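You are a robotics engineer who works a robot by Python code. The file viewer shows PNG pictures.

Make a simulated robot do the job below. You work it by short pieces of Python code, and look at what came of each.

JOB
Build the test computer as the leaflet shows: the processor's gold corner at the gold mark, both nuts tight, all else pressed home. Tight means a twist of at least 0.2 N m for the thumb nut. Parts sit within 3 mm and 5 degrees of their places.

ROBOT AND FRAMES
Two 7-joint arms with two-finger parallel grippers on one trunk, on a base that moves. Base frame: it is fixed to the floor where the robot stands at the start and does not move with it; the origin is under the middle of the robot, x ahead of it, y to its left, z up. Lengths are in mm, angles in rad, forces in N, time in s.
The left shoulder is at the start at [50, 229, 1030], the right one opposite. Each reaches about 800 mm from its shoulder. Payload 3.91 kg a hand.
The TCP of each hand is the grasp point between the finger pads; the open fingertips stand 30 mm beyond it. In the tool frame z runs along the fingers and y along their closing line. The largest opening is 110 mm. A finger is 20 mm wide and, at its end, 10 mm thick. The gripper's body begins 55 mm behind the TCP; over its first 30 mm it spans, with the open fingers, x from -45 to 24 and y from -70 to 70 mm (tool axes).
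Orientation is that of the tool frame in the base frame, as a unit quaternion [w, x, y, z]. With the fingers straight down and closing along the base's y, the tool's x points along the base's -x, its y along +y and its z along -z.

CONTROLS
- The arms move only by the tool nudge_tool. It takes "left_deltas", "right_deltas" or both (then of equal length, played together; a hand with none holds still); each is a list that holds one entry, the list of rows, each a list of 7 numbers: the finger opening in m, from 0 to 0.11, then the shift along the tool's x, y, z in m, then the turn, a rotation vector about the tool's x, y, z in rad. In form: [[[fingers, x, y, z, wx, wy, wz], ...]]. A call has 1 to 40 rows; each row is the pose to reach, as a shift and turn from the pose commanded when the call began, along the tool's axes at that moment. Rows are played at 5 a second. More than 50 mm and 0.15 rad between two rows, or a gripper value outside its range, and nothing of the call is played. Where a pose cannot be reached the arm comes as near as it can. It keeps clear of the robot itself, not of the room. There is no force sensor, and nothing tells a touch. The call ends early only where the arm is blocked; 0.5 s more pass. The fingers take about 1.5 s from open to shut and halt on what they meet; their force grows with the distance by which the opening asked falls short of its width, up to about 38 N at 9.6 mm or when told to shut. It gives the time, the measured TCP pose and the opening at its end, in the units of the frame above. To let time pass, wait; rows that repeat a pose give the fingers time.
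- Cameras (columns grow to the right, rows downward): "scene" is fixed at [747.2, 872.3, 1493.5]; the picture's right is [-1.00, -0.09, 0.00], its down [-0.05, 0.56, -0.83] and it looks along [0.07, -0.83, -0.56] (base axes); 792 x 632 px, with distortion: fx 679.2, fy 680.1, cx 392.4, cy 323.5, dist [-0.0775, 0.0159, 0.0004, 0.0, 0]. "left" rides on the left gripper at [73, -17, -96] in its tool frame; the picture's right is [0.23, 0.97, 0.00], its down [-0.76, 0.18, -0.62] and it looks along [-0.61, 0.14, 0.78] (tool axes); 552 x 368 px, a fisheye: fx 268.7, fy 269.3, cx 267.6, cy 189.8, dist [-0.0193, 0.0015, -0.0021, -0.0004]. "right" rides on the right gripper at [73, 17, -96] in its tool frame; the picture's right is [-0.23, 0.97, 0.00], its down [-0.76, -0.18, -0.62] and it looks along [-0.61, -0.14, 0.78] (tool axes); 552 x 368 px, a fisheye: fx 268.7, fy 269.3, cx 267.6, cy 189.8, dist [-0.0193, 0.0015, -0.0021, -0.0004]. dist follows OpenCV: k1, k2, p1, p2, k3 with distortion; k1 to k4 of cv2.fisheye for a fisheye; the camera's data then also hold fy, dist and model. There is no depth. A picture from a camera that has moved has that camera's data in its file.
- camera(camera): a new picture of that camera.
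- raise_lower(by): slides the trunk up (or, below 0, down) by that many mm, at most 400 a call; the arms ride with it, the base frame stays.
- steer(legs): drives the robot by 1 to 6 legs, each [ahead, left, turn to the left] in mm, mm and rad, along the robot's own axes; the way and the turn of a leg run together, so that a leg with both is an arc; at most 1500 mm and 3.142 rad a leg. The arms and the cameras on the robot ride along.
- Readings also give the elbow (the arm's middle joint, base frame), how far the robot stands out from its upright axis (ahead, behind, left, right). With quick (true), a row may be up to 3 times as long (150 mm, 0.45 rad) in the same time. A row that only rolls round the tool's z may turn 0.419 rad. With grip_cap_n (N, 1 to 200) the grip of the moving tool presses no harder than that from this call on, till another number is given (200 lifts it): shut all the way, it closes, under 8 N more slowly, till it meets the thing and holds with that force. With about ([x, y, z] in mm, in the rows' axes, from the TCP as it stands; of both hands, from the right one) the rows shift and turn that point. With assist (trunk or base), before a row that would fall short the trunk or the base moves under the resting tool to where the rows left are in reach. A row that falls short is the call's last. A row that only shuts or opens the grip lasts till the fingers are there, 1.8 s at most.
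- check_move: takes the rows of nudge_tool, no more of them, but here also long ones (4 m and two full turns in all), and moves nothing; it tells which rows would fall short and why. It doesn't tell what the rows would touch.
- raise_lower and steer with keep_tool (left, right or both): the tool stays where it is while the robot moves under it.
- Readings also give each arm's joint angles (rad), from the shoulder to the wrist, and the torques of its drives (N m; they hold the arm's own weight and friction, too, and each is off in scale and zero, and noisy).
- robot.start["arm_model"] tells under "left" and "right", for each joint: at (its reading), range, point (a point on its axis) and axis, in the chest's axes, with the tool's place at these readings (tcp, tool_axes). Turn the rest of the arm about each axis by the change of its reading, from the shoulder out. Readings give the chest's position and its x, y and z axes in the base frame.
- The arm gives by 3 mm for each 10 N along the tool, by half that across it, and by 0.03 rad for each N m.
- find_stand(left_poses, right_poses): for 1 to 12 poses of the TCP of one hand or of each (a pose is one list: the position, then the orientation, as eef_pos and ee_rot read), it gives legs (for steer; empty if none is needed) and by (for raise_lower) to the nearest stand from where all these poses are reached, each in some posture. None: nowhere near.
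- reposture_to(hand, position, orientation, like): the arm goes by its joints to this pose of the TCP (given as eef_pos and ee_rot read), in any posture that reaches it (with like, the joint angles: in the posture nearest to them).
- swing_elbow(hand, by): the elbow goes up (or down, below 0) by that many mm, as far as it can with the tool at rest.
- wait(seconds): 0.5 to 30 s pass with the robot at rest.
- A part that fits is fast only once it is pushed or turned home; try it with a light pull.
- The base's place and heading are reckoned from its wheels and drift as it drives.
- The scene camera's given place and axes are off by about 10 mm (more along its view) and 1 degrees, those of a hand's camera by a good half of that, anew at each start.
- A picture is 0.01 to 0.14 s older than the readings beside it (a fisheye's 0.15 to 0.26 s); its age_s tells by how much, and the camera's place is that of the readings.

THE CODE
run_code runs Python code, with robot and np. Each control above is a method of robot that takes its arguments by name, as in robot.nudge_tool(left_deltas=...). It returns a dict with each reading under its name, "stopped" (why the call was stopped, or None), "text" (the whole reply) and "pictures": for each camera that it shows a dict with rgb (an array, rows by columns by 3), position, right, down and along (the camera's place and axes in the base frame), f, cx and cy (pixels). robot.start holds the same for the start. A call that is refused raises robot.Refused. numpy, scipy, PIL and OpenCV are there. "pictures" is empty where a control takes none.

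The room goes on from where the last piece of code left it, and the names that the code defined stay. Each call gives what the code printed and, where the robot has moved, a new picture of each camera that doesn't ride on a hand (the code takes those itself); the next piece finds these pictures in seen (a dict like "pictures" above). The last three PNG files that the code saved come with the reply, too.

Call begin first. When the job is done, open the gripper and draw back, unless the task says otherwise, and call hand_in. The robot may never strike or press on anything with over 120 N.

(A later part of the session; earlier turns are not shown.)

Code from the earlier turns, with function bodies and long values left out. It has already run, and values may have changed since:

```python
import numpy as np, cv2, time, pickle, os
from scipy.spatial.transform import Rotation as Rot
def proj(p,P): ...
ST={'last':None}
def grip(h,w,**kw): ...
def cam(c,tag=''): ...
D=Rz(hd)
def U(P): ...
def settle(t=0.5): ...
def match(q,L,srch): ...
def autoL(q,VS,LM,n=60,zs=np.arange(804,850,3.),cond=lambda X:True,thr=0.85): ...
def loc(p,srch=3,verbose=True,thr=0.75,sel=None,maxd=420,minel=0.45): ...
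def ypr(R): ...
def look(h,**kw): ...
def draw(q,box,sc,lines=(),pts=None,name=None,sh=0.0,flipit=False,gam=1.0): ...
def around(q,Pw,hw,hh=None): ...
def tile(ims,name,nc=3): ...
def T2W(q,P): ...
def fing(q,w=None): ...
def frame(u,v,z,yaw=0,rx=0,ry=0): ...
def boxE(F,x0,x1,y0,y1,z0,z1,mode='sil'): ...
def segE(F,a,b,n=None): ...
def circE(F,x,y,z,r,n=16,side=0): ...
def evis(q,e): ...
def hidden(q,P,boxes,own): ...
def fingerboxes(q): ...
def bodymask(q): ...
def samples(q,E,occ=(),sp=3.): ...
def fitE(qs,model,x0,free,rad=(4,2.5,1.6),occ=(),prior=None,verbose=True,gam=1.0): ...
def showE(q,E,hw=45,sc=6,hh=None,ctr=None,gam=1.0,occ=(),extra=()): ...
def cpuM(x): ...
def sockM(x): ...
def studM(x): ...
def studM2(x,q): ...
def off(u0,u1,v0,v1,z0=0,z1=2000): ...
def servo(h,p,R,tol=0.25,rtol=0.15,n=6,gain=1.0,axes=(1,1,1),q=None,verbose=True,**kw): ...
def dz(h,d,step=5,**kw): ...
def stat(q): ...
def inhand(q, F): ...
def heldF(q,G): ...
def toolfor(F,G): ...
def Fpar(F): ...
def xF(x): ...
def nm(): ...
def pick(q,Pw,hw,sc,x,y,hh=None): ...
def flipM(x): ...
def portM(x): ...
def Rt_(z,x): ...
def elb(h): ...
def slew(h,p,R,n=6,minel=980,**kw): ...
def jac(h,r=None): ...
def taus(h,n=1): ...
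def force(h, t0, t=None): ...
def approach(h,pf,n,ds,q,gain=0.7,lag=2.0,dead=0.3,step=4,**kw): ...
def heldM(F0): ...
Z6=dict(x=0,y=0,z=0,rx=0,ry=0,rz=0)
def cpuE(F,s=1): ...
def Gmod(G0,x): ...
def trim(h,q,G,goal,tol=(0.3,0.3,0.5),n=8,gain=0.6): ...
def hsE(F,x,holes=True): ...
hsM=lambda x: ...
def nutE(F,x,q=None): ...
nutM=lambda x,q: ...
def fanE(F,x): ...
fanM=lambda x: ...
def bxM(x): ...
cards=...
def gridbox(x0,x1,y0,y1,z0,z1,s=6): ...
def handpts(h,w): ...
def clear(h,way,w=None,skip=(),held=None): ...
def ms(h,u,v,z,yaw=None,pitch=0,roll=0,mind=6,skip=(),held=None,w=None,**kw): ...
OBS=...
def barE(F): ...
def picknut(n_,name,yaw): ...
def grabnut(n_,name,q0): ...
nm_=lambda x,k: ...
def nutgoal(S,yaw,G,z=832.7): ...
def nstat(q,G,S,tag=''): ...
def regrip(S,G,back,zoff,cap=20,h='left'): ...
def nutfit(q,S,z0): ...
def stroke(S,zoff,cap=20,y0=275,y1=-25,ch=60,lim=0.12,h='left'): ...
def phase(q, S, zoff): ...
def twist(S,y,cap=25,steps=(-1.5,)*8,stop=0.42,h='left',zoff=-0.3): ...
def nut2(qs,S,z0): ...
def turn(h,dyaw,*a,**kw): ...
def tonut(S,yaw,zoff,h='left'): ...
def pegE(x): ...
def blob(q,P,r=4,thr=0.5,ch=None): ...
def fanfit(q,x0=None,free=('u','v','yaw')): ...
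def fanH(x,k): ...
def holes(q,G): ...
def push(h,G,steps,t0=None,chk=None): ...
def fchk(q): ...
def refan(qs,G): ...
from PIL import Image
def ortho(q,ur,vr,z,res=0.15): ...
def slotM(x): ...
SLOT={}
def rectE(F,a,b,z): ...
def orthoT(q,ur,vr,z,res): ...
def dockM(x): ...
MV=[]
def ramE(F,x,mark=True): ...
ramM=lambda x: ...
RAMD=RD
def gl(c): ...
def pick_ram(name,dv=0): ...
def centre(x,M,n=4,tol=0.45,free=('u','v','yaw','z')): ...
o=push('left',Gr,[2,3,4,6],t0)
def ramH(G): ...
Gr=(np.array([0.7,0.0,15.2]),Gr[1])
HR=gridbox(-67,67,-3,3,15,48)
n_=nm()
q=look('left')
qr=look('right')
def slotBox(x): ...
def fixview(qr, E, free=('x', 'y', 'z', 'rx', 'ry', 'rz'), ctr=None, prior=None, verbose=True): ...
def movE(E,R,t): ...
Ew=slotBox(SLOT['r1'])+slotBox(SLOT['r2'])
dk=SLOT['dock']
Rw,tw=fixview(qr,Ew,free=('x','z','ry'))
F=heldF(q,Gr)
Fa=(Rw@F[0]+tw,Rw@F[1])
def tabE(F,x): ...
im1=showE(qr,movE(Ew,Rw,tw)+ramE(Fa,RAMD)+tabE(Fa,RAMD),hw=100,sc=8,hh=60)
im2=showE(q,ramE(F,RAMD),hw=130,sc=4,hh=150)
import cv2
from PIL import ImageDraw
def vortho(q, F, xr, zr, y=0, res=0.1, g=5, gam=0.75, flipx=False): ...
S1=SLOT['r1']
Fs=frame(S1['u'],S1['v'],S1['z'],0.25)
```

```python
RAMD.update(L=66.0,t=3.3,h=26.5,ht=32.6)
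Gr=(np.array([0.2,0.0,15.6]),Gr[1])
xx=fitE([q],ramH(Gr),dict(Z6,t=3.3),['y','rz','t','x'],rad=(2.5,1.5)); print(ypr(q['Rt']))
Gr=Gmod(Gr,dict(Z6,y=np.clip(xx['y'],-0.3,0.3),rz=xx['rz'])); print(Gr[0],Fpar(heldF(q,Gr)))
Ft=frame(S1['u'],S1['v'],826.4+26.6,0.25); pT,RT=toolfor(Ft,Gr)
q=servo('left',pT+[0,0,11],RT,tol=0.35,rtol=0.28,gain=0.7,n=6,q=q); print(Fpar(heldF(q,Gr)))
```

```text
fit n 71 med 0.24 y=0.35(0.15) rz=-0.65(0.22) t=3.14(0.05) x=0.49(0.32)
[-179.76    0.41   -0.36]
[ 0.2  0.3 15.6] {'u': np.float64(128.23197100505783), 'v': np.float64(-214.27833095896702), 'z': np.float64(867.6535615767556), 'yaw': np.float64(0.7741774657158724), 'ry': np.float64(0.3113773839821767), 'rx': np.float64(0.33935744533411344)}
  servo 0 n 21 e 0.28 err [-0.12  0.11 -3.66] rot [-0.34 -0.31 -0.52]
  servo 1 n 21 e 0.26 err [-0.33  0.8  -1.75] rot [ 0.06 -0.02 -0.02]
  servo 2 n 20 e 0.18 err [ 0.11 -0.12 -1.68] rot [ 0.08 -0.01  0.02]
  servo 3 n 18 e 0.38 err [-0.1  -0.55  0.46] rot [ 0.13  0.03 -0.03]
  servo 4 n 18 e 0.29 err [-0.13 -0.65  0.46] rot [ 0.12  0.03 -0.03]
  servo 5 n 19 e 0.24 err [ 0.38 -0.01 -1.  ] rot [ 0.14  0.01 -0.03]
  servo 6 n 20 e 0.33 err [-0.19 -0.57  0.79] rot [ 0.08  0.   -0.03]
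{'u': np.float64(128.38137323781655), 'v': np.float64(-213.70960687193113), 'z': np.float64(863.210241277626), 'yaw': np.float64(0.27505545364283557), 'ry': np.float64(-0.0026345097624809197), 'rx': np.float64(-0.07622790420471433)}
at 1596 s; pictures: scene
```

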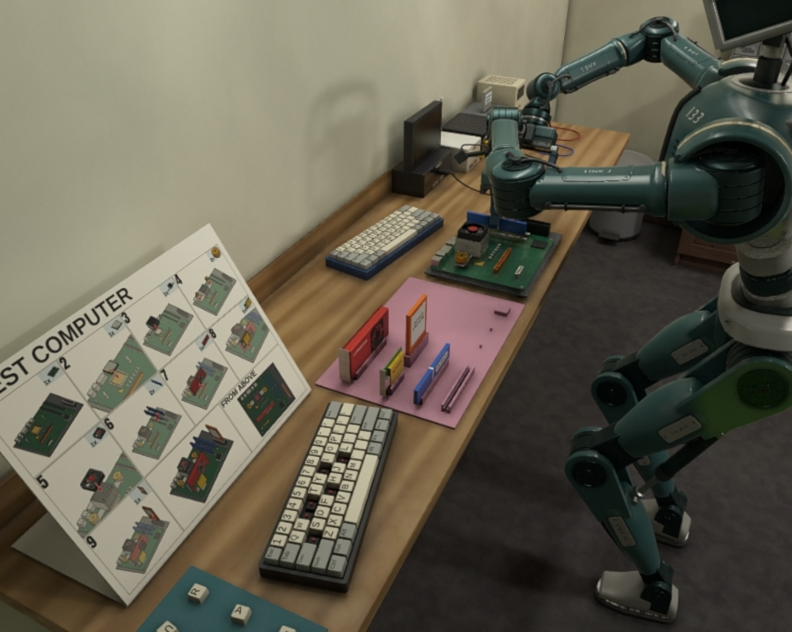

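```python
def horth(q,F,xr,yr,z=0,res=0.06,gx=5,gy=1,resx=None,gam=0.8):
    xs=np.arange(xr[0],xr[1],resx or res); ys=np.arange(yr[0],yr[1],res)[::-1]
    X,Y=np.meshgrid(xs,ys); P=F[0]+np.stack([X,Y,np.full_like(X,z)],-1).reshape(-1,3)@F[1].T
    uv=proj(q,P).reshape(len(ys),len(xs),2).astype(np.float32)
    a=cv2.remap(q['rgb'],uv[...,0],uv[...,1],cv2.INTER_CUBIC); im=Image.fromarray((255*(a/255.)**gam).astype(np.uint8)); d=ImageDraw.Draw(im)
    for x_ in np.arange(np.ceil(xr[0]/gx)*gx,xr[1],gx):
        for y_ in np.arange(np.ceil(yr[0]/gy)*gy,yr[1],gy):
            px=np.argmin(abs(xs-x_)); py=np.argmin(abs(ys-y_)); d.point([(px,py),(px+1,py),(px-1,py)],fill=(0,255,255) if y_ else (255,0,0))
        d.text((np.argmin(abs(xs-x_))-8,2),'%g'%x_,fill=(255,255,0))
    for y_ in np.arange(np.ceil(yr[0]/gy)*gy,yr[1],gy): d.text((2,np.argmin(abs(ys-y_))-5),'%g'%y_,fill=(255,255,0))
    return im
Rflat=np.diag([1.,-1,-1])
print(Gr[1].round(4))
G0=(np.array([0.2,0,15.6]),Rflat)
qm=[k for k in (o[-1],q)]
ims=[horth(k,heldF(k,G0),(-15,72),(-9,9),res=0.04,resx=0.06) for k in qm]
tile(ims,nm(),1)
```

```text
[[ 1.   -0.01 -0.  ]
 [-0.01 -1.   -0.  ]
 [-0.    0.   -1.  ]]
at 1596 s; pictures: p060.png
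```

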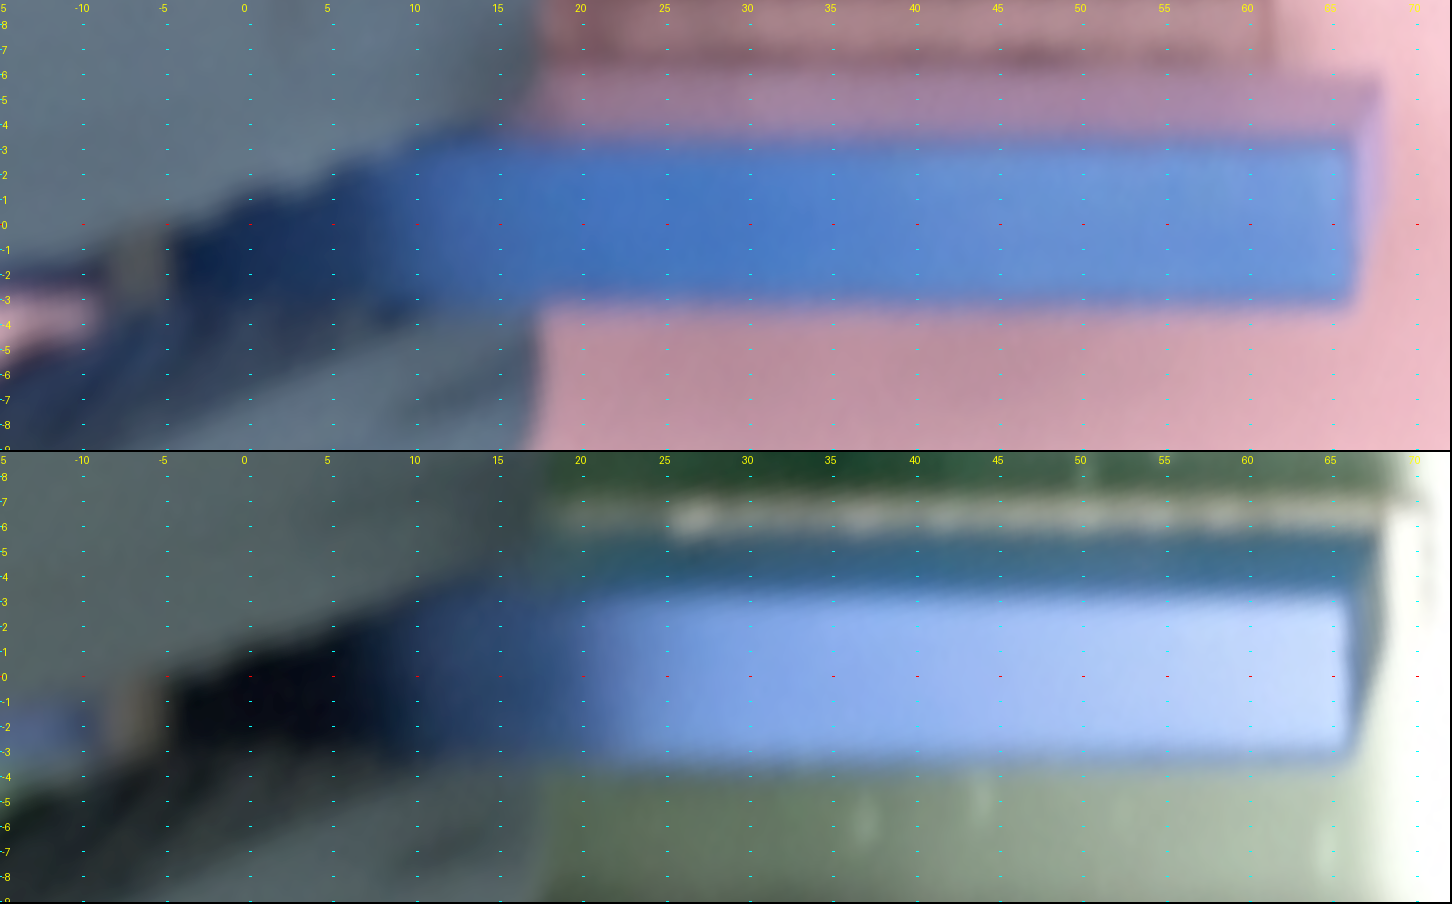

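```python
Gr=G0
pT,RT=toolfor(Ft,Gr)
q=servo('left',pT+[0,0,10],RT,tol=0.45,rtol=0.2,gain=0.8,n=2,q=q); 
q=trim('left',q,Gr,(S1['u'],S1['v'],862),tol=(0.4,0.3,1.2),n=6); print(Fpar(heldF(q,Gr)))
pT=Ft[0]-q['Rt']@Gr[0]
t0=taus('left',6)
res=approach('left',pT,np.array([0,0,1.]),[7.5,6.5,5.5,4.5,3.5,2.5],q,lag=2.0,dead=0.3)
q=look('left'); qr=look('right'); print(Fpar(heldF(q,Gr)))
vortho(qr,Fs,(-80,80),(-12,40),y=-3.5).save(nm())
```

```text
servo 0 n 20 e 0.33 err [-0.22 -0.86 -0.21] rot [ 0.06 -0.09  0.51]
  servo 1 n 20 e 0.24 err [-0.74  0.26 -0.1 ] rot [-0.42 -0.31  0.05]
  servo 2 n 17 e 0.16 err [-0.31  0.3   0.02] rot [-0.19  0.3   0.07]
  trim 0 [-0.39  0.25 -0.99] w 5.7 n 17
{'u': np.float64(128.58392422225293), 'v': np.float64(-214.51014716572533), 'z': np.float64(862.9856334754296), 'yaw': np.float64(0.181989687835914), 'ry': np.float64(-0.3019601993111854), 'rx': np.float64(0.1923334103278013)}
  d 7.5 at 6.48 lag -1.02 lat [-0.44 -0.55  0.  ] F [ 0.9 -0.5 -0.1] w 5.7 n 16 e 0.22 ypr [-179.79   -0.34   -0.22]
  d 6.5 at 6.64 lag 0.14 lat [-0.48 -0.57  0.  ] F [ 1.1 -0.6 -1. ] w 5.7 n 16 e 0.20 ypr [-179.79   -0.34   -0.22]
  d 5.5 at 5.57 lag 0.07 lat [ 0.63 -0.27  0.  ] F [ 1.7 -0.5 -0.6] w 5.7 n 17 e 0.19 ypr [-179.8    -0.29   -0.27]
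  d 4.5 at 4.27 lag -0.23 lat [-0.19 -0.19  0.  ] F [ 2.2  0.1 -2.2] w 5.7 n 16 e 0.23 ypr [-179.78   -0.44   -0.15]
  d 3.5 at 3.48 lag -0.02 lat [-0.23  0.31  0.  ] F [ 0.5  0.9 -0.8] w 5.7 n 17 e 0.22 ypr [-179.73   -0.31    0.02]
  d 2.5 at 2.33 lag -0.17 lat [-0.06  0.23  0.  ] F [ 1.3  3.1 -0.7] w 5.7 n 17 e 0.25 ypr [-179.8     0.05    0.12]
loc left 640 n 17 e 0.29 uvz [ 127.85 -214.1   870.89] ypr [-179.79    0.05    0.12] vs read [-0.57  0.06 -0.71]
loc right 641 n 3 e 0.93 uvz [ 117.46 -336.45  924.99] ypr [88.19 35.01  0.22] vs read [ 0.16 -0.02  0.34]
{'u': np.float64(128.03902354416834), 'v': np.float64(-214.1296670635549), 'z': np.float64(855.2940161606876), 'yaw': np.float64(0.20764765802683832), 'ry': np.float64(0.04943411417371799), 'rx': np.float64(-0.117372680901255)}
at 1608 s; pictures: scene, p061.png
```

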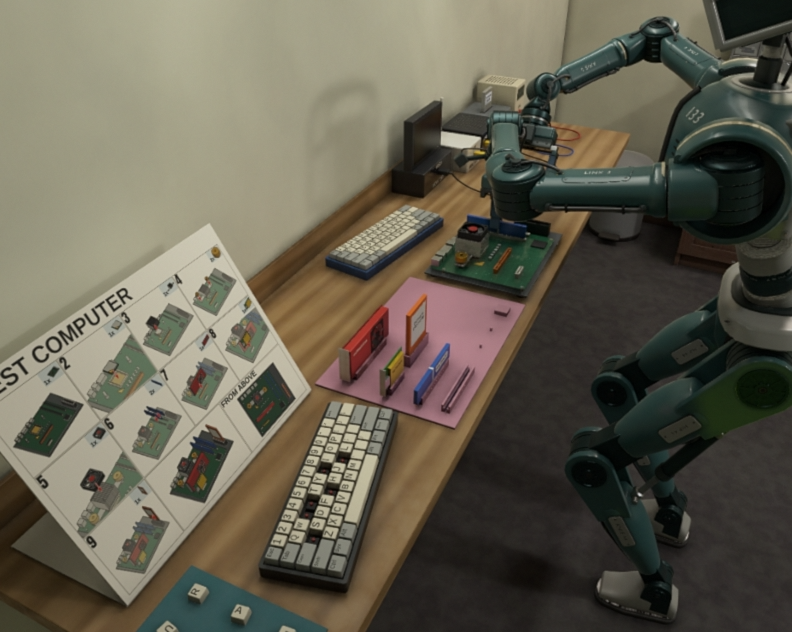

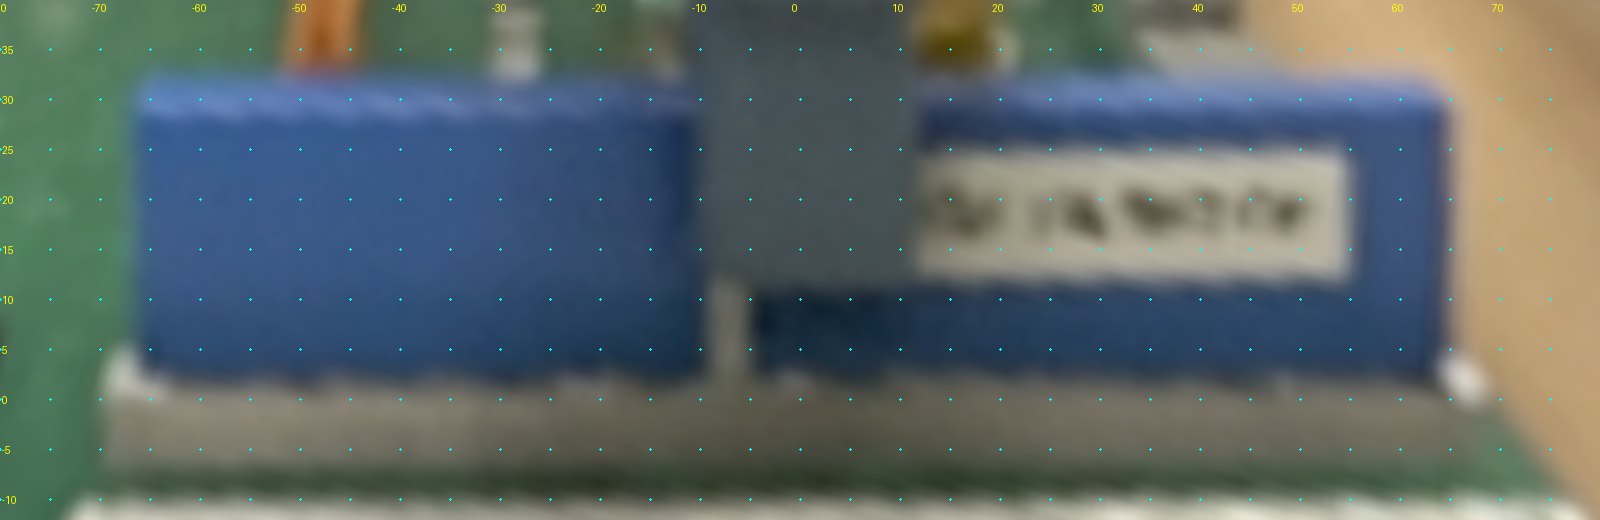

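```python
def labE(F,y=-3.4):  # label's upper and lower edges on the RAM's face
    return segE(F,(16,y,-4.2),(53,y,-4.2))+segE(F,(16,y,-16.8),(53,y,-16.8))
def ramz(S):
    def c(q):
        k=cam('right'); k2=dict(QR); k2['rgb']=k['rgb']
        for kk in list(k2):
            if kk not in QR0keys: k2.pop(kk)
        x=fitE([k2],lambda x: labE(xF(x)),dict(u=S['u'],v=S['v'],z=Fpar(heldF(q,Gr))['z'],yaw=0.25),['z'],rad=(3,2,1.5),verbose=False)
        return 'side z %.2f'%x['z']
    return c
print(qr.keys())
def ramz(S):
    def c(q):
        k=look('right',verbose=False)
        x=fitE([k],lambda x: labE(xF(x)),dict(u=S['u'],v=S['v'],z=Fpar(heldF(q,Gr))['z'],yaw=0.25),['z'],rad=(3,2,1.5),verbose=False)
        return 'side z %.2f'%x['z']
    return c
o=push('left',Gr,[0.01,-1.5,-1.5,-1.5,-2,-2,-2,-2],t0,ramz(S1))
```

```text
dict_keys(['position', 'right', 'down', 'along', 'f', 'cx', 'cy', 'fy', 'dist', 'model', 'age_s', 'rgb', 'cam', 'tag', 'id', 'tcp', 'R', 'w', 'q', 'mask', 'g', 't', 'Rt', 'raw', 'sd', 'n', 'e'])
 dz +0.0 part 128.04 -214.14 855.33 ypr 0.20 0.04 -0.13 cmd-act [-0.68 -0.12  1.71] F [ 0.97  3.35 -0.34] w 5.7 n 16  side z 855.39
 dz -1.5 part 128.05 -214.16 855.32 ypr 0.22 0.06 -0.10 cmd-act [-0.69 -0.1   0.21] F [ 2.23  1.36 -3.  ] w 5.7 n 17  side z 854.76
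 dz -1.5 part 128.03 -214.14 855.29 ypr 0.21 -0.03 -0.12 cmd-act [-0.64 -0.12 -1.25] F [ 1.65  3.21 -5.89] w 5.7 n 17  side z 855.13
 dz -1.5 part 128.01 -214.13 855.28 ypr 0.20 -0.03 -0.13 cmd-act [-0.62 -0.13 -2.74] F [ 1.21  2.76 -7.6 ] w 5.7 n 16  side z 855.10
 dz -2.0 part 128.04 -214.14 855.30 ypr 0.22 -0.06 -0.14 cmd-act [-0.65 -0.13 -4.76] F [ -0.14   1.57 -11.04] w 5.7 n 17  side z 855.24
 dz -2.0 part 127.92 -214.09 855.32 ypr 0.24 -0.22 -0.19 cmd-act [-0.49 -0.19 -6.78] F [ -0.08   1.79 -15.07] w 5.7 n 16  side z 853.59
 dz -2.0 part 128.07 -214.12 855.33 ypr 0.20 -0.30 -0.29 cmd-act [-0.61 -0.19 -8.79] F [ -0.4    2.3  -18.43] w 5.7 n 18  side z 853.52
 dz -2.0 part 128.08 -214.20 855.30 ypr 0.21 -0.40 -0.19 cmd-act [ -0.59  -0.07 -10.76] F [  1.83  -0.42 -23.11] w 5.7 n 17  side z 855.10
at 1619 s; pictures: scene
```

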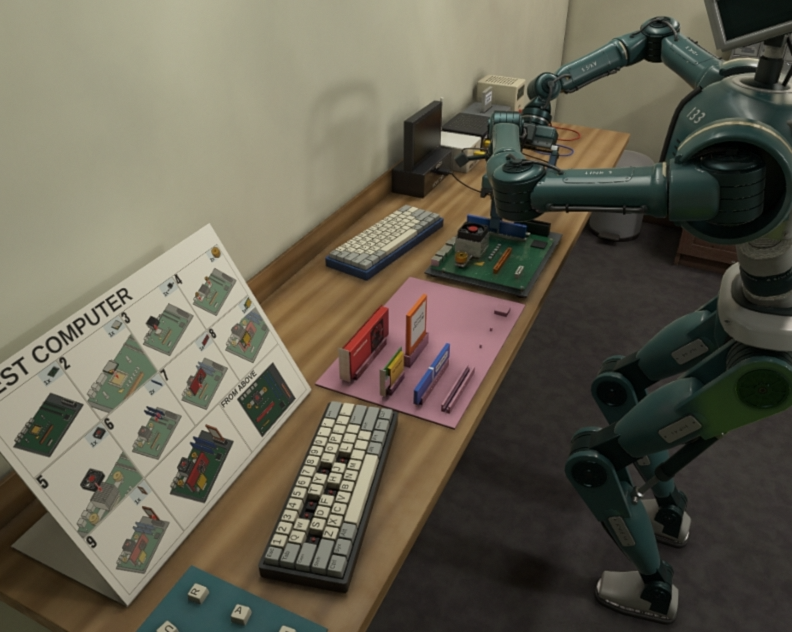

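```python
def rfix(ref):
    k=look('right',verbose=False)
    for kk in ('position','right','down','along','t','Rt'): k[kk]=ref[kk]
    return k
def ramz(S,ref):
    def c(q):
        k=rfix(ref)
        x=fitE([k],lambda x: labE(xF(x)),dict(u=S['u'],v=S['v'],z=Fpar(heldF(q,Gr))['z'],yaw=0.25),['z'],rad=(3,2,1.5),verbose=False)
        return 'side z %.2f'%x['z']
    return c
o=push('left',Gr,[-2,-2,-2,-2],t0,ramz(S1,qr))
k=rfix(qr); vortho(k,Fs,(-80,80),(-12,40),y=-3.5).save(nm())
```

```text
dz -2.0 part 128.01 -214.18 855.11 ypr 0.22 -0.57 -0.18 cmd-act [ -0.48  -0.1  -12.57] F [  1.97  -1.06 -26.12] w 5.7 n 17  side z 854.09
 dz -2.0 part 128.08 -214.23 854.71 ypr 0.22 -0.80 -0.15 cmd-act [ -0.49  -0.04 -14.16] F [  2.22  -1.78 -29.09] w 5.7 n 17  side z 853.86
 dz -2.0 part 128.23 -214.16 852.92 ypr 0.23 -0.83 -0.19 cmd-act [ -0.63  -0.12 -14.37] F [  3.11  -2.53 -30.46] w 6.0 n 17  side z 853.77
 dz -2.0 part 128.29 -214.12 851.42 ypr 0.27 -0.89 -0.21 cmd-act [ -0.68  -0.16 -14.88] F [  0.23  -2.18 -29.74] w 6.0 n 15  side z 853.82
at 1625 s; pictures: scene, p062.png
```

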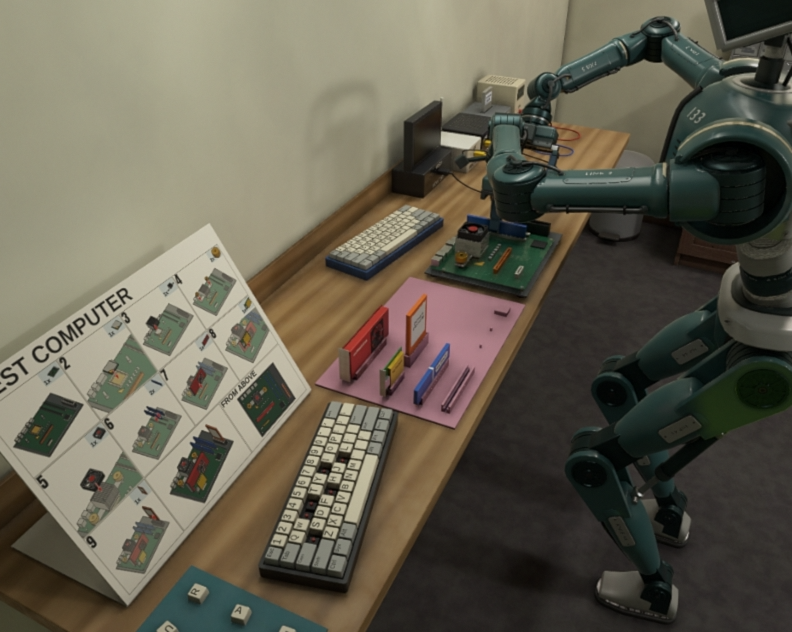

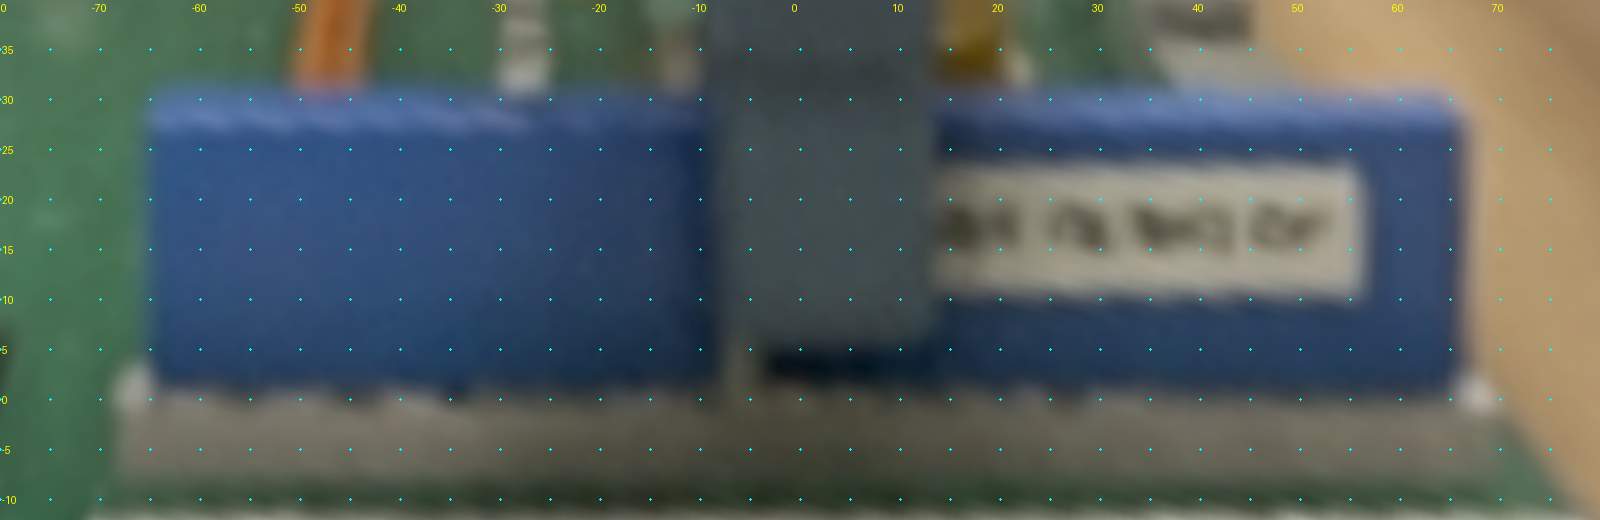

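```python
o=push('left',Gr,[5,5,4,2,1,1,1],t0,ramz(S1,qr))
k=rfix(qr); vortho(k,Fs,(-80,80),(-12,40),y=-3.5).save(nm())
```

```text
dz +5.0 part 128.36 -214.10 851.48 ypr 0.25 -0.86 -0.21 cmd-act [-0.75 -0.18 -9.94] F [  2.4   -0.94 -21.8 ] w 6.0 n 15  side z 854.01
 dz +5.0 part 128.29 -214.11 851.42 ypr 0.27 -0.86 -0.20 cmd-act [-0.67 -0.17 -4.88] F [ -0.87   0.18 -14.66] w 6.0 n 14  side z 854.35
 dz +4.0 part 128.29 -214.15 851.33 ypr 0.26 -0.79 -0.14 cmd-act [-0.69 -0.11 -0.79] F [ 0.94  2.28 -4.32] w 6.0 n 14  side z 854.70
 dz +2.0 part 128.29 -214.18 851.39 ypr 0.21 -0.78 -0.10 cmd-act [-0.71 -0.07  1.15] F [-0.41  3.37 -1.48] w 6.0 n 16  side z 850.96
 dz +1.0 part 128.32 -214.20 851.36 ypr 0.22 -0.71 -0.11 cmd-act [-0.75 -0.06  2.18] F [-0.48  3.39  0.28] w 6.0 n 16  side z 851.09
 dz +1.0 part 128.26 -214.17 851.33 ypr 0.23 -0.69 -0.09 cmd-act [-0.7  -0.09  3.21] F [-1.24  4.34  4.13] w 6.0 n 16  side z 851.25
 dz +1.0 part 128.31 -214.25 851.42 ypr 0.23 -0.55 0.00 cmd-act [-0.79  0.02  4.12] F [0.76 1.32 7.68] w 6.0 n 15  side z 851.19
at 1636 s; pictures: scene, p063.png
```

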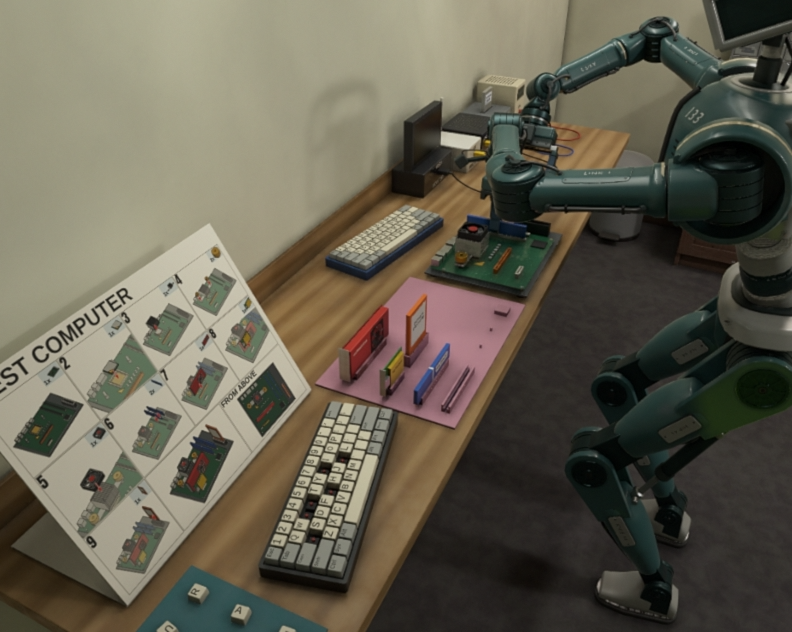

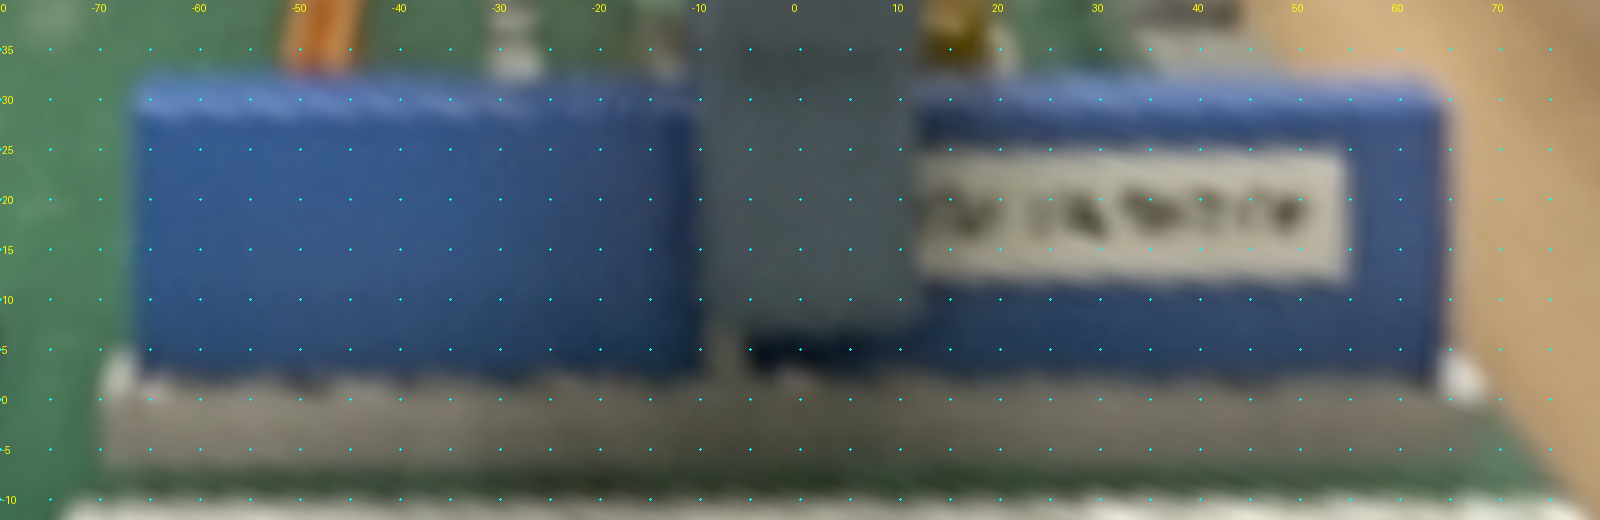

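```python
dz('left',-3); grip('left',16); dz('left',40,step=8)
OBS['ramA']=(61,195,-218,-210.5,800,856); off(55,200,-222,-206)
grip('left',0); ms('left',S1['u'],S1['v'],900,262,step=15)
Gtip=(np.array([0,0,30.]),Rflat)
def tipto(u,v,z,n=5):
    q=look('left',verbose=False); return trim('left',q,Gtip,(u,v,z),tol=(0.8,0.6,1.5),n=n,gain=0.8)
ms('left',S1['u'],S1['v'],890,262,step=5,skip=('ramA',)); q=tipto(S1['u'],S1['v'],859)
t0=taus('left',6)
o=push('left',Gtip,[-3,-3,-5,-5,-5,-4,-3,-3],t0)
k=rfix(qr); vortho(k,Fs,(-80,80),(-12,40),y=-3.5).save(nm())
dz('left',31,step=4); q=look('left'); print(U(heldF(q,Gtip)[0]))
```

```text
trim 0 [0.05 1.78 0.48] w 0.3 n 55
  trim 1 [0.79 0.49 0.22] w 0.3 n 55
 dz -3.0 part 126.97 -213.90 855.64 ypr 82.08 0.25 0.17 cmd-act [1.11 0.95 1.36] F [-0.55  0.95  0.28] w 0.3 n 54  
 dz -3.0 part 127.04 -213.88 855.37 ypr 82.08 0.28 0.03 cmd-act [ 1.12  0.9  -1.37] F [ 0.36 -1.27 -6.17] w 0.3 n 55  
 dz -5.0 part 127.04 -213.83 855.31 ypr 82.05 0.44 -0.08 cmd-act [ 1.16  0.76 -6.31] F [  2.02   0.01 -15.41] w 0.3 n 55  
 dz -5.0 part 126.99 -213.82 855.24 ypr 82.07 0.27 -0.16 cmd-act [  1.26   0.83 -11.24] F [  1.99  -4.3  -22.51] w 0.3 n 54  
 dz -5.0 part 126.99 -213.84 855.29 ypr 82.05 0.52 -0.37 cmd-act [  1.36   0.71 -16.29] F [  1.64  -3.78 -34.44] w 0.3 n 55  
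 dz -4.0 part 126.98 -213.91 855.25 ypr 82.05 0.38 -0.34 cmd-act [  1.35   0.86 -20.24] F [  3.22  -7.07 -40.14] w 0.3 n 55  
 dz -3.0 part 126.97 -213.96 855.24 ypr 82.03 0.40 -0.40 cmd-act [  1.4    0.9  -23.23] F [  4.23  -8.04 -45.42] w 0.3 n 55  
 dz -3.0 part 126.97 -214.02 855.22 ypr 82.03 0.40 -0.45 cmd-act [  1.43   0.95 -26.22] F [  5.23  -9.32 -51.34] w 0.3 n 54  
loc left 693 n 55 e 0.14 uvz [ 126.94 -213.42  890.19] ypr [-97.92   0.29  -0.16] vs read [ 0.11 -0.31  0.16]
[ 126.83 -213.56  860.19]
at 1660 s; pictures: scene, p064.png
```

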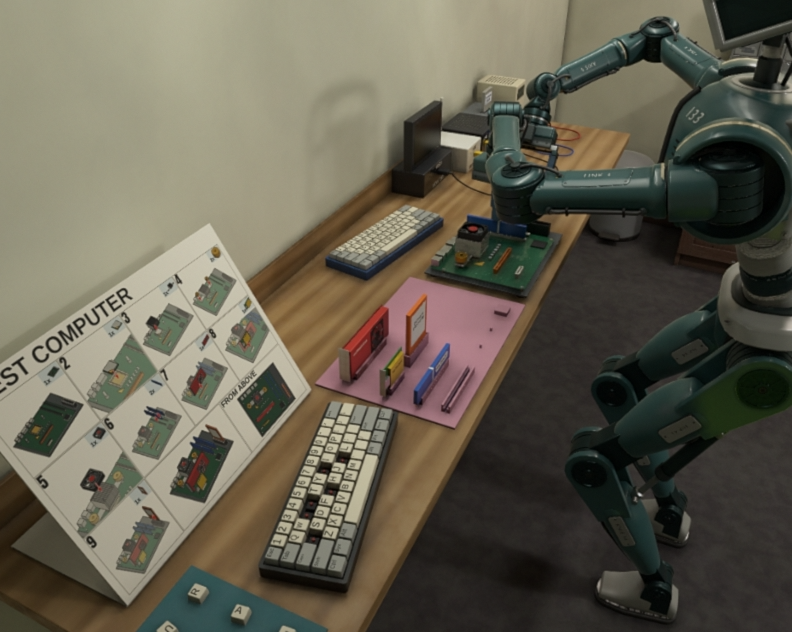

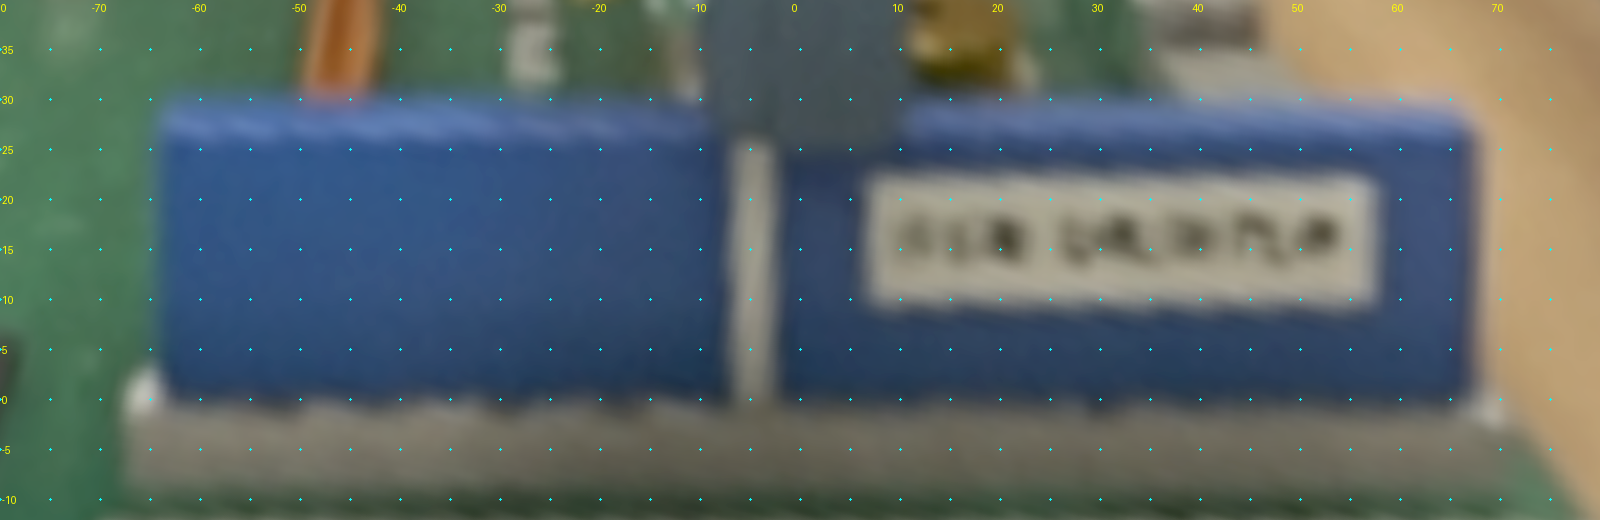

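```python
ms('left',S1['u'],S1['v'],935,262,step=12,skip=('ramA',))
ms('right',118,-364,925,-272,35,step=12)
ms('left',50,-100,945,180,step=25)
ms('left',40,150,945,90,step=25)
ms('left',50,296,930,90,step=25)
x,q,f=pick_ram('ram2',dv=3)
ssd=cards['ssd']
print('ssd fit'); xs_=fitE(MV,lambda x: boxE(frame(x['u'],x['v'],0,x['yaw']),-x['t'],x['t'],-x['L'],x['L'],825,x['z1']),dict(ssd),['u','v','yaw','t','L','z1'],rad=(5,3,2))
tile([showE(k,boxE(frame(xs_['u'],xs_['v'],0,xs_['yaw']),-xs_['t'],xs_['t'],-xs_['L'],xs_['L'],825,xs_['z1']),hw=110,sc=2.5) for k in MV[:2]+MV[4:]+[q]],nm(),3)
```

```text
fit n 133 med 0.25 u=60.90(0.05) v=293.35(0.22) yaw=-89.71(0.07)
err [-0.67  0.57] 0.09739067828316195
fit n 131 med 0.26 u=62.04(0.05) v=292.53(0.23) yaw=-89.73(0.07)
err [0.57 0.12] 0.03985123209223218
fit n 131 med 0.26 u=61.47(0.05) v=293.04(0.20) yaw=-89.73(0.07)
err [-0.51  0.38] 0.06782018739748708
ssd fit
fit n 271 med 0.45 u=117.73(0.09) v=233.14(0.32) yaw=1.71(0.19) t=4.07(0.10) L=35.11(0.32) z1=904.76(0.25)
at 1681 s; pictures: scene, p065.png
```

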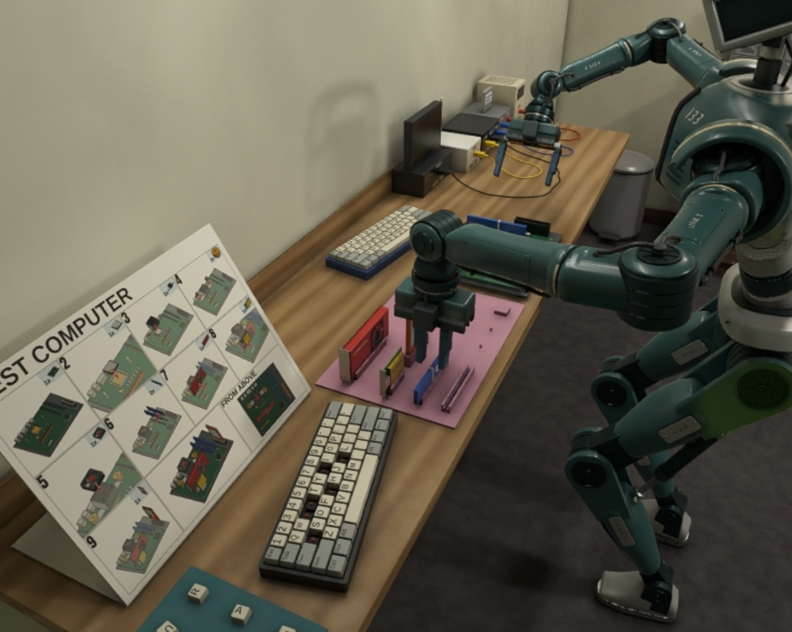

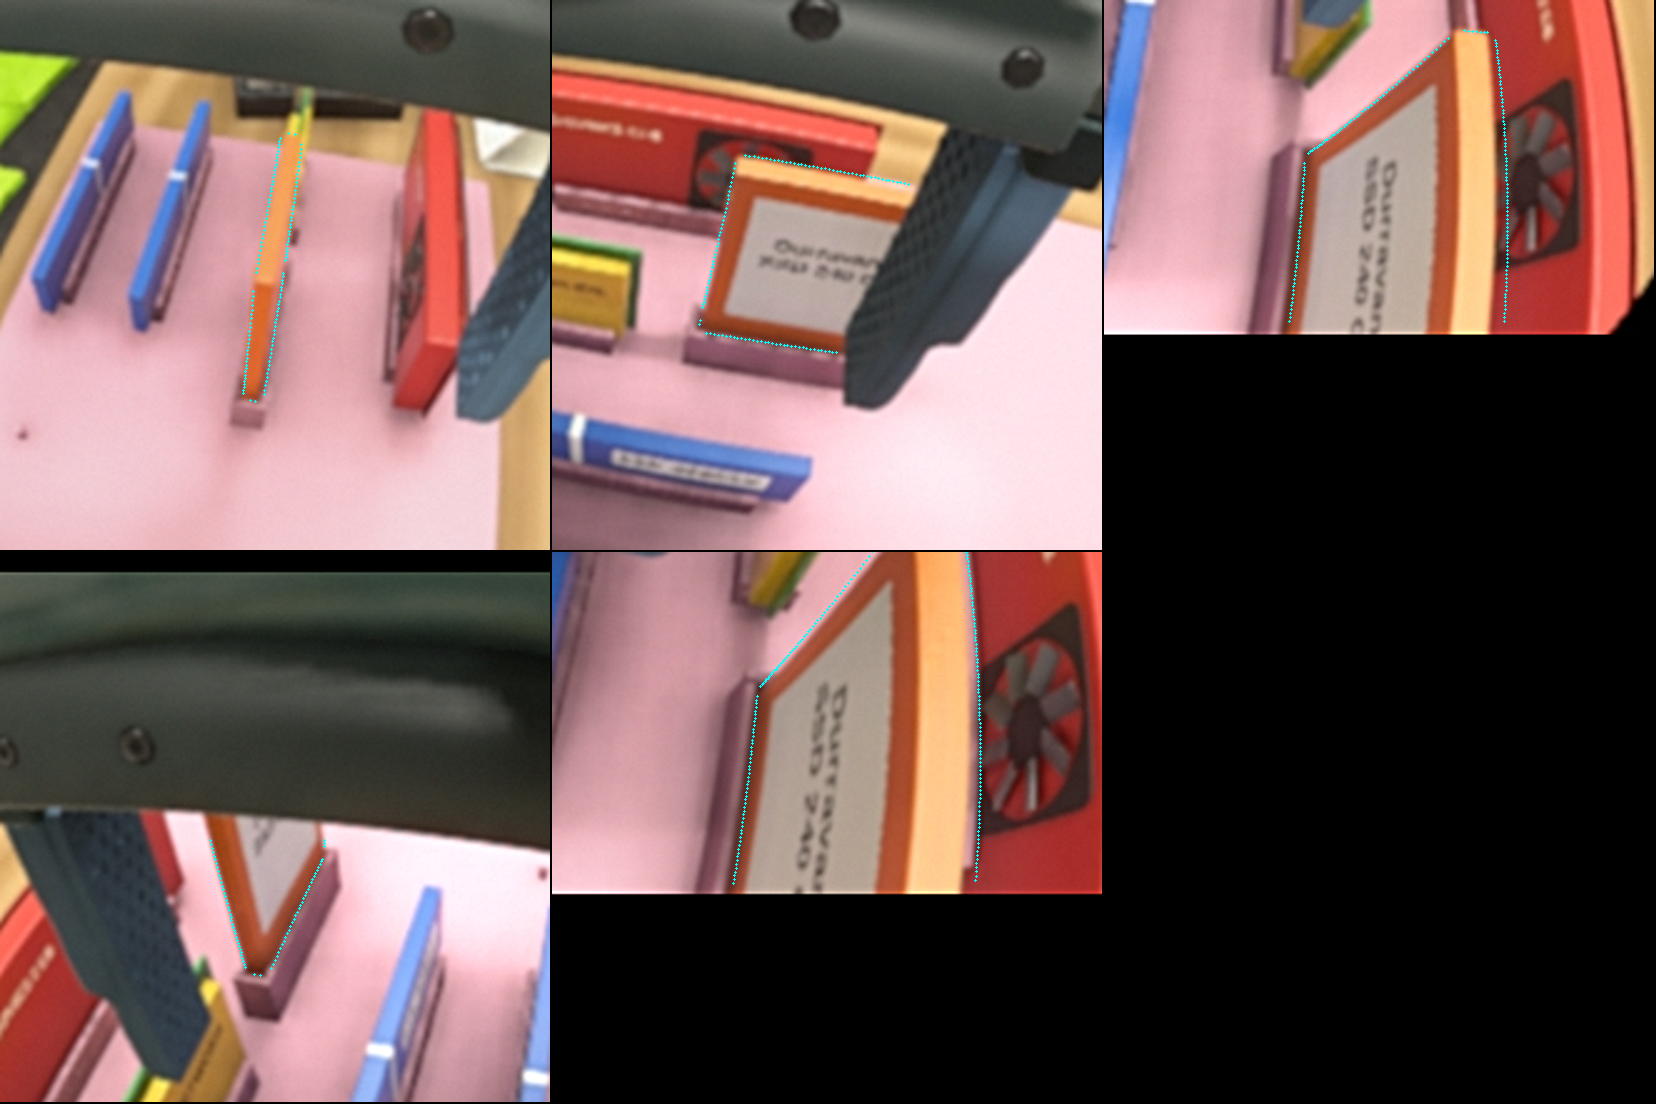

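```python
dz('left',857.5-878)
q,f=centre(x,ramM); qpre,fpre=q,f
t0=taus('left',6)
grip('left',0,grip_cap_n=12); settle(1.0); print(ST['last']['left_gripper_width'],force('left',t0))
grip('left',0,grip_cap_n=200); q=look('left',verbose=False); g=inhand(qpre,xF(fpre)); print(g[0],g[1].round(3),q['w'],ypr(q['Rt']))
Gr=(np.array([g[0][0],0,g[0][2]]),Rflat)
off(45,80,215,370)
o=push('left',Gr,[3,4,8],t0)
dz('left',62,step=10); q=look('left'); print(q['w'])
OBS.pop('ram2'); OBS['hold2']=(53,70,226,361,800,818)
horth(q,heldF(q,Gr),(-15,72),(-9,9),res=0.04,resx=0.06).save(nm())
```

```text
in hand [ 1.83  0.26 18.51] yaw err -0.03
5.9 [-0.22 -0.23  0.05]
[ 1.83  0.26 18.51] [[ 1.    0.   -0.01]
 [ 0.   -1.   -0.  ]
 [-0.01  0.   -1.  ]] 5.9 [90.2   0.31 -0.01]
 dz +3.0 part 60.96 295.12 843.17 ypr -89.84 0.31 0.02 cmd-act [-0.06  0.32 -1.19] F [-0.41  0.39 -0.06] w 5.9 n 1  
 dz +4.0 part 61.03 294.29 846.22 ypr -89.81 0.30 0.02 cmd-act [-0.13  1.15 -0.24] F [ 0.48  0.4  -0.69] w 5.9 n 1  
 dz +8.0 part 61.34 295.30 854.47 ypr -89.84 0.29 0.00 cmd-act [-0.44  0.13 -0.48] F [0.06 0.43 0.22] w 5.9 n 1  
loc left 702 n 1 e 9.00 uvz [ 61.64 296.8  935.51] ypr [90.14  0.27 -0.06] vs read [0. 0. 0.]
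5.9
at 1696 s; pictures: scene, p066.png
```

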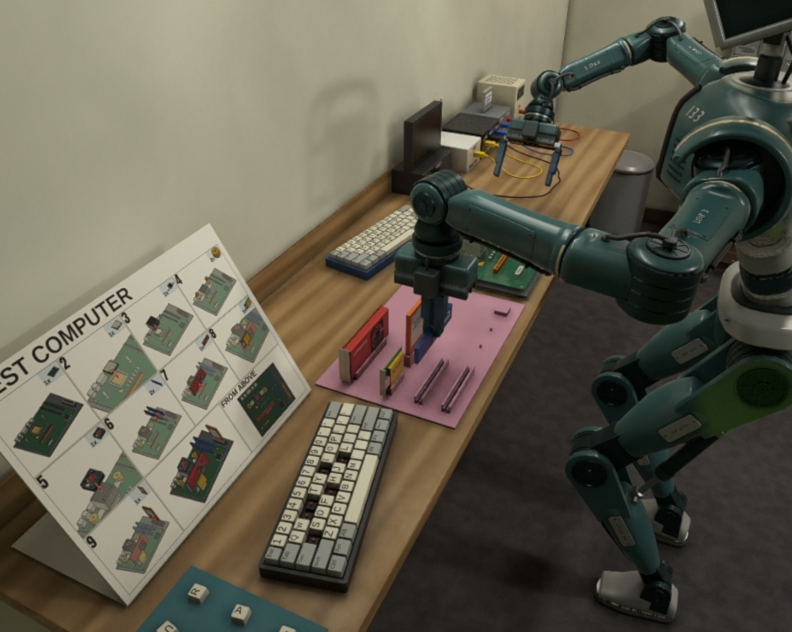

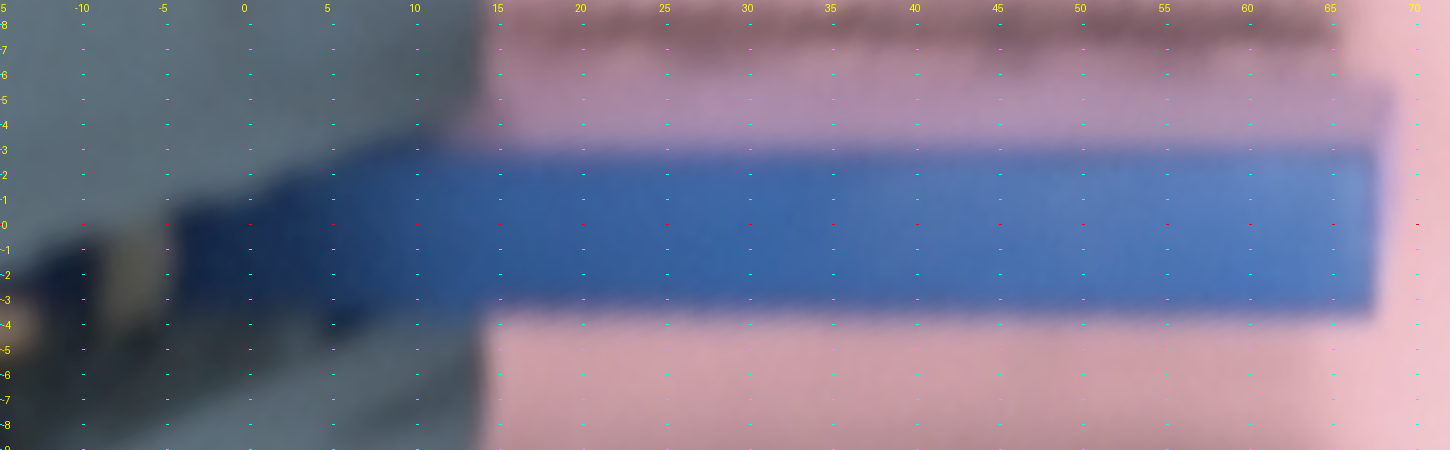

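```python
Rg=Rot.from_rotvec([0,np.radians(0.31),0]).as_matrix()@Rflat; print(Rg.round(4))
Gr=(np.array([3.1,0,16.6]),Rg); HR=gridbox(-64,70,-3,3,16,50)
S2=SLOT['r2']; Fs=frame(S2['u'],S2['v'],S2['z'],0.25)
ms('left',30,280,937,90.2,step=15,held=HR)
ms('left',30,60,937,90.2,step=20,held=HR)
ms('left',30,-20,937,180.25,step=20,held=HR)
ms('left',40,-240,937,180.25,step=20,held=HR)
ms('left',125.2,-240.2,937,180.25,step=20,held=HR)
ms('left',125.2,-240.2,888,180.25,step=8,held=HR)
assert 5<ST['last']['left_gripper_width']<7
Ft=frame(S2['u'],S2['v'],855.3,0.25); pT,RT=toolfor(Ft,Gr)
q=servo('left',pT+[0,0,13],RT,tol=0.45,rtol=0.3,gain=0.8,n=3); qr=look('right'); print(Fpar(heldF(q,Gr)))
vortho(qr,Fs,(-80,80),(-12,48),y=-3.5).save(nm())
horth(q,heldF(q,Gr),(-15,72),(-9,9),res=0.04,resx=0.06).save(nm())
```

```text
[[ 1.    0.   -0.01]
 [ 0.   -1.    0.  ]
 [-0.01  0.   -1.  ]]
  servo 0 n 32 e 0.27 err [-0.03 -1.06 -3.21] rot [-0.    0.54 -0.28]
  servo 1 n 31 e 0.25 err [ 0.85 -0.79 -0.43] rot [-0.03  0.43  0.19]
  servo 2 n 32 e 0.27 err [-0.38 -0.96 -0.41] rot [-0.27 -0.23  0.2 ]
  servo 3 n 32 e 0.23 err [-0.77  0.07 -0.41] rot [ 0.04 -0.12 -0.1 ]
loc right 707 n 3 e 9.00 uvz [ 116.54 -363.45  924.6 ] ypr [88.04 34.92  0.22] vs read [0. 0. 0.]
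{'u': np.float64(129.04755378822816), 'v': np.float64(-240.2889205231195), 'z': np.float64(868.7062098303594), 'yaw': np.float64(0.3490243736144036), 'ry': np.float64(0.125161567146771), 'rx': np.float64(-0.03723663411207637)}
at 1714 s; pictures: scene, p067.png, p068.png
```

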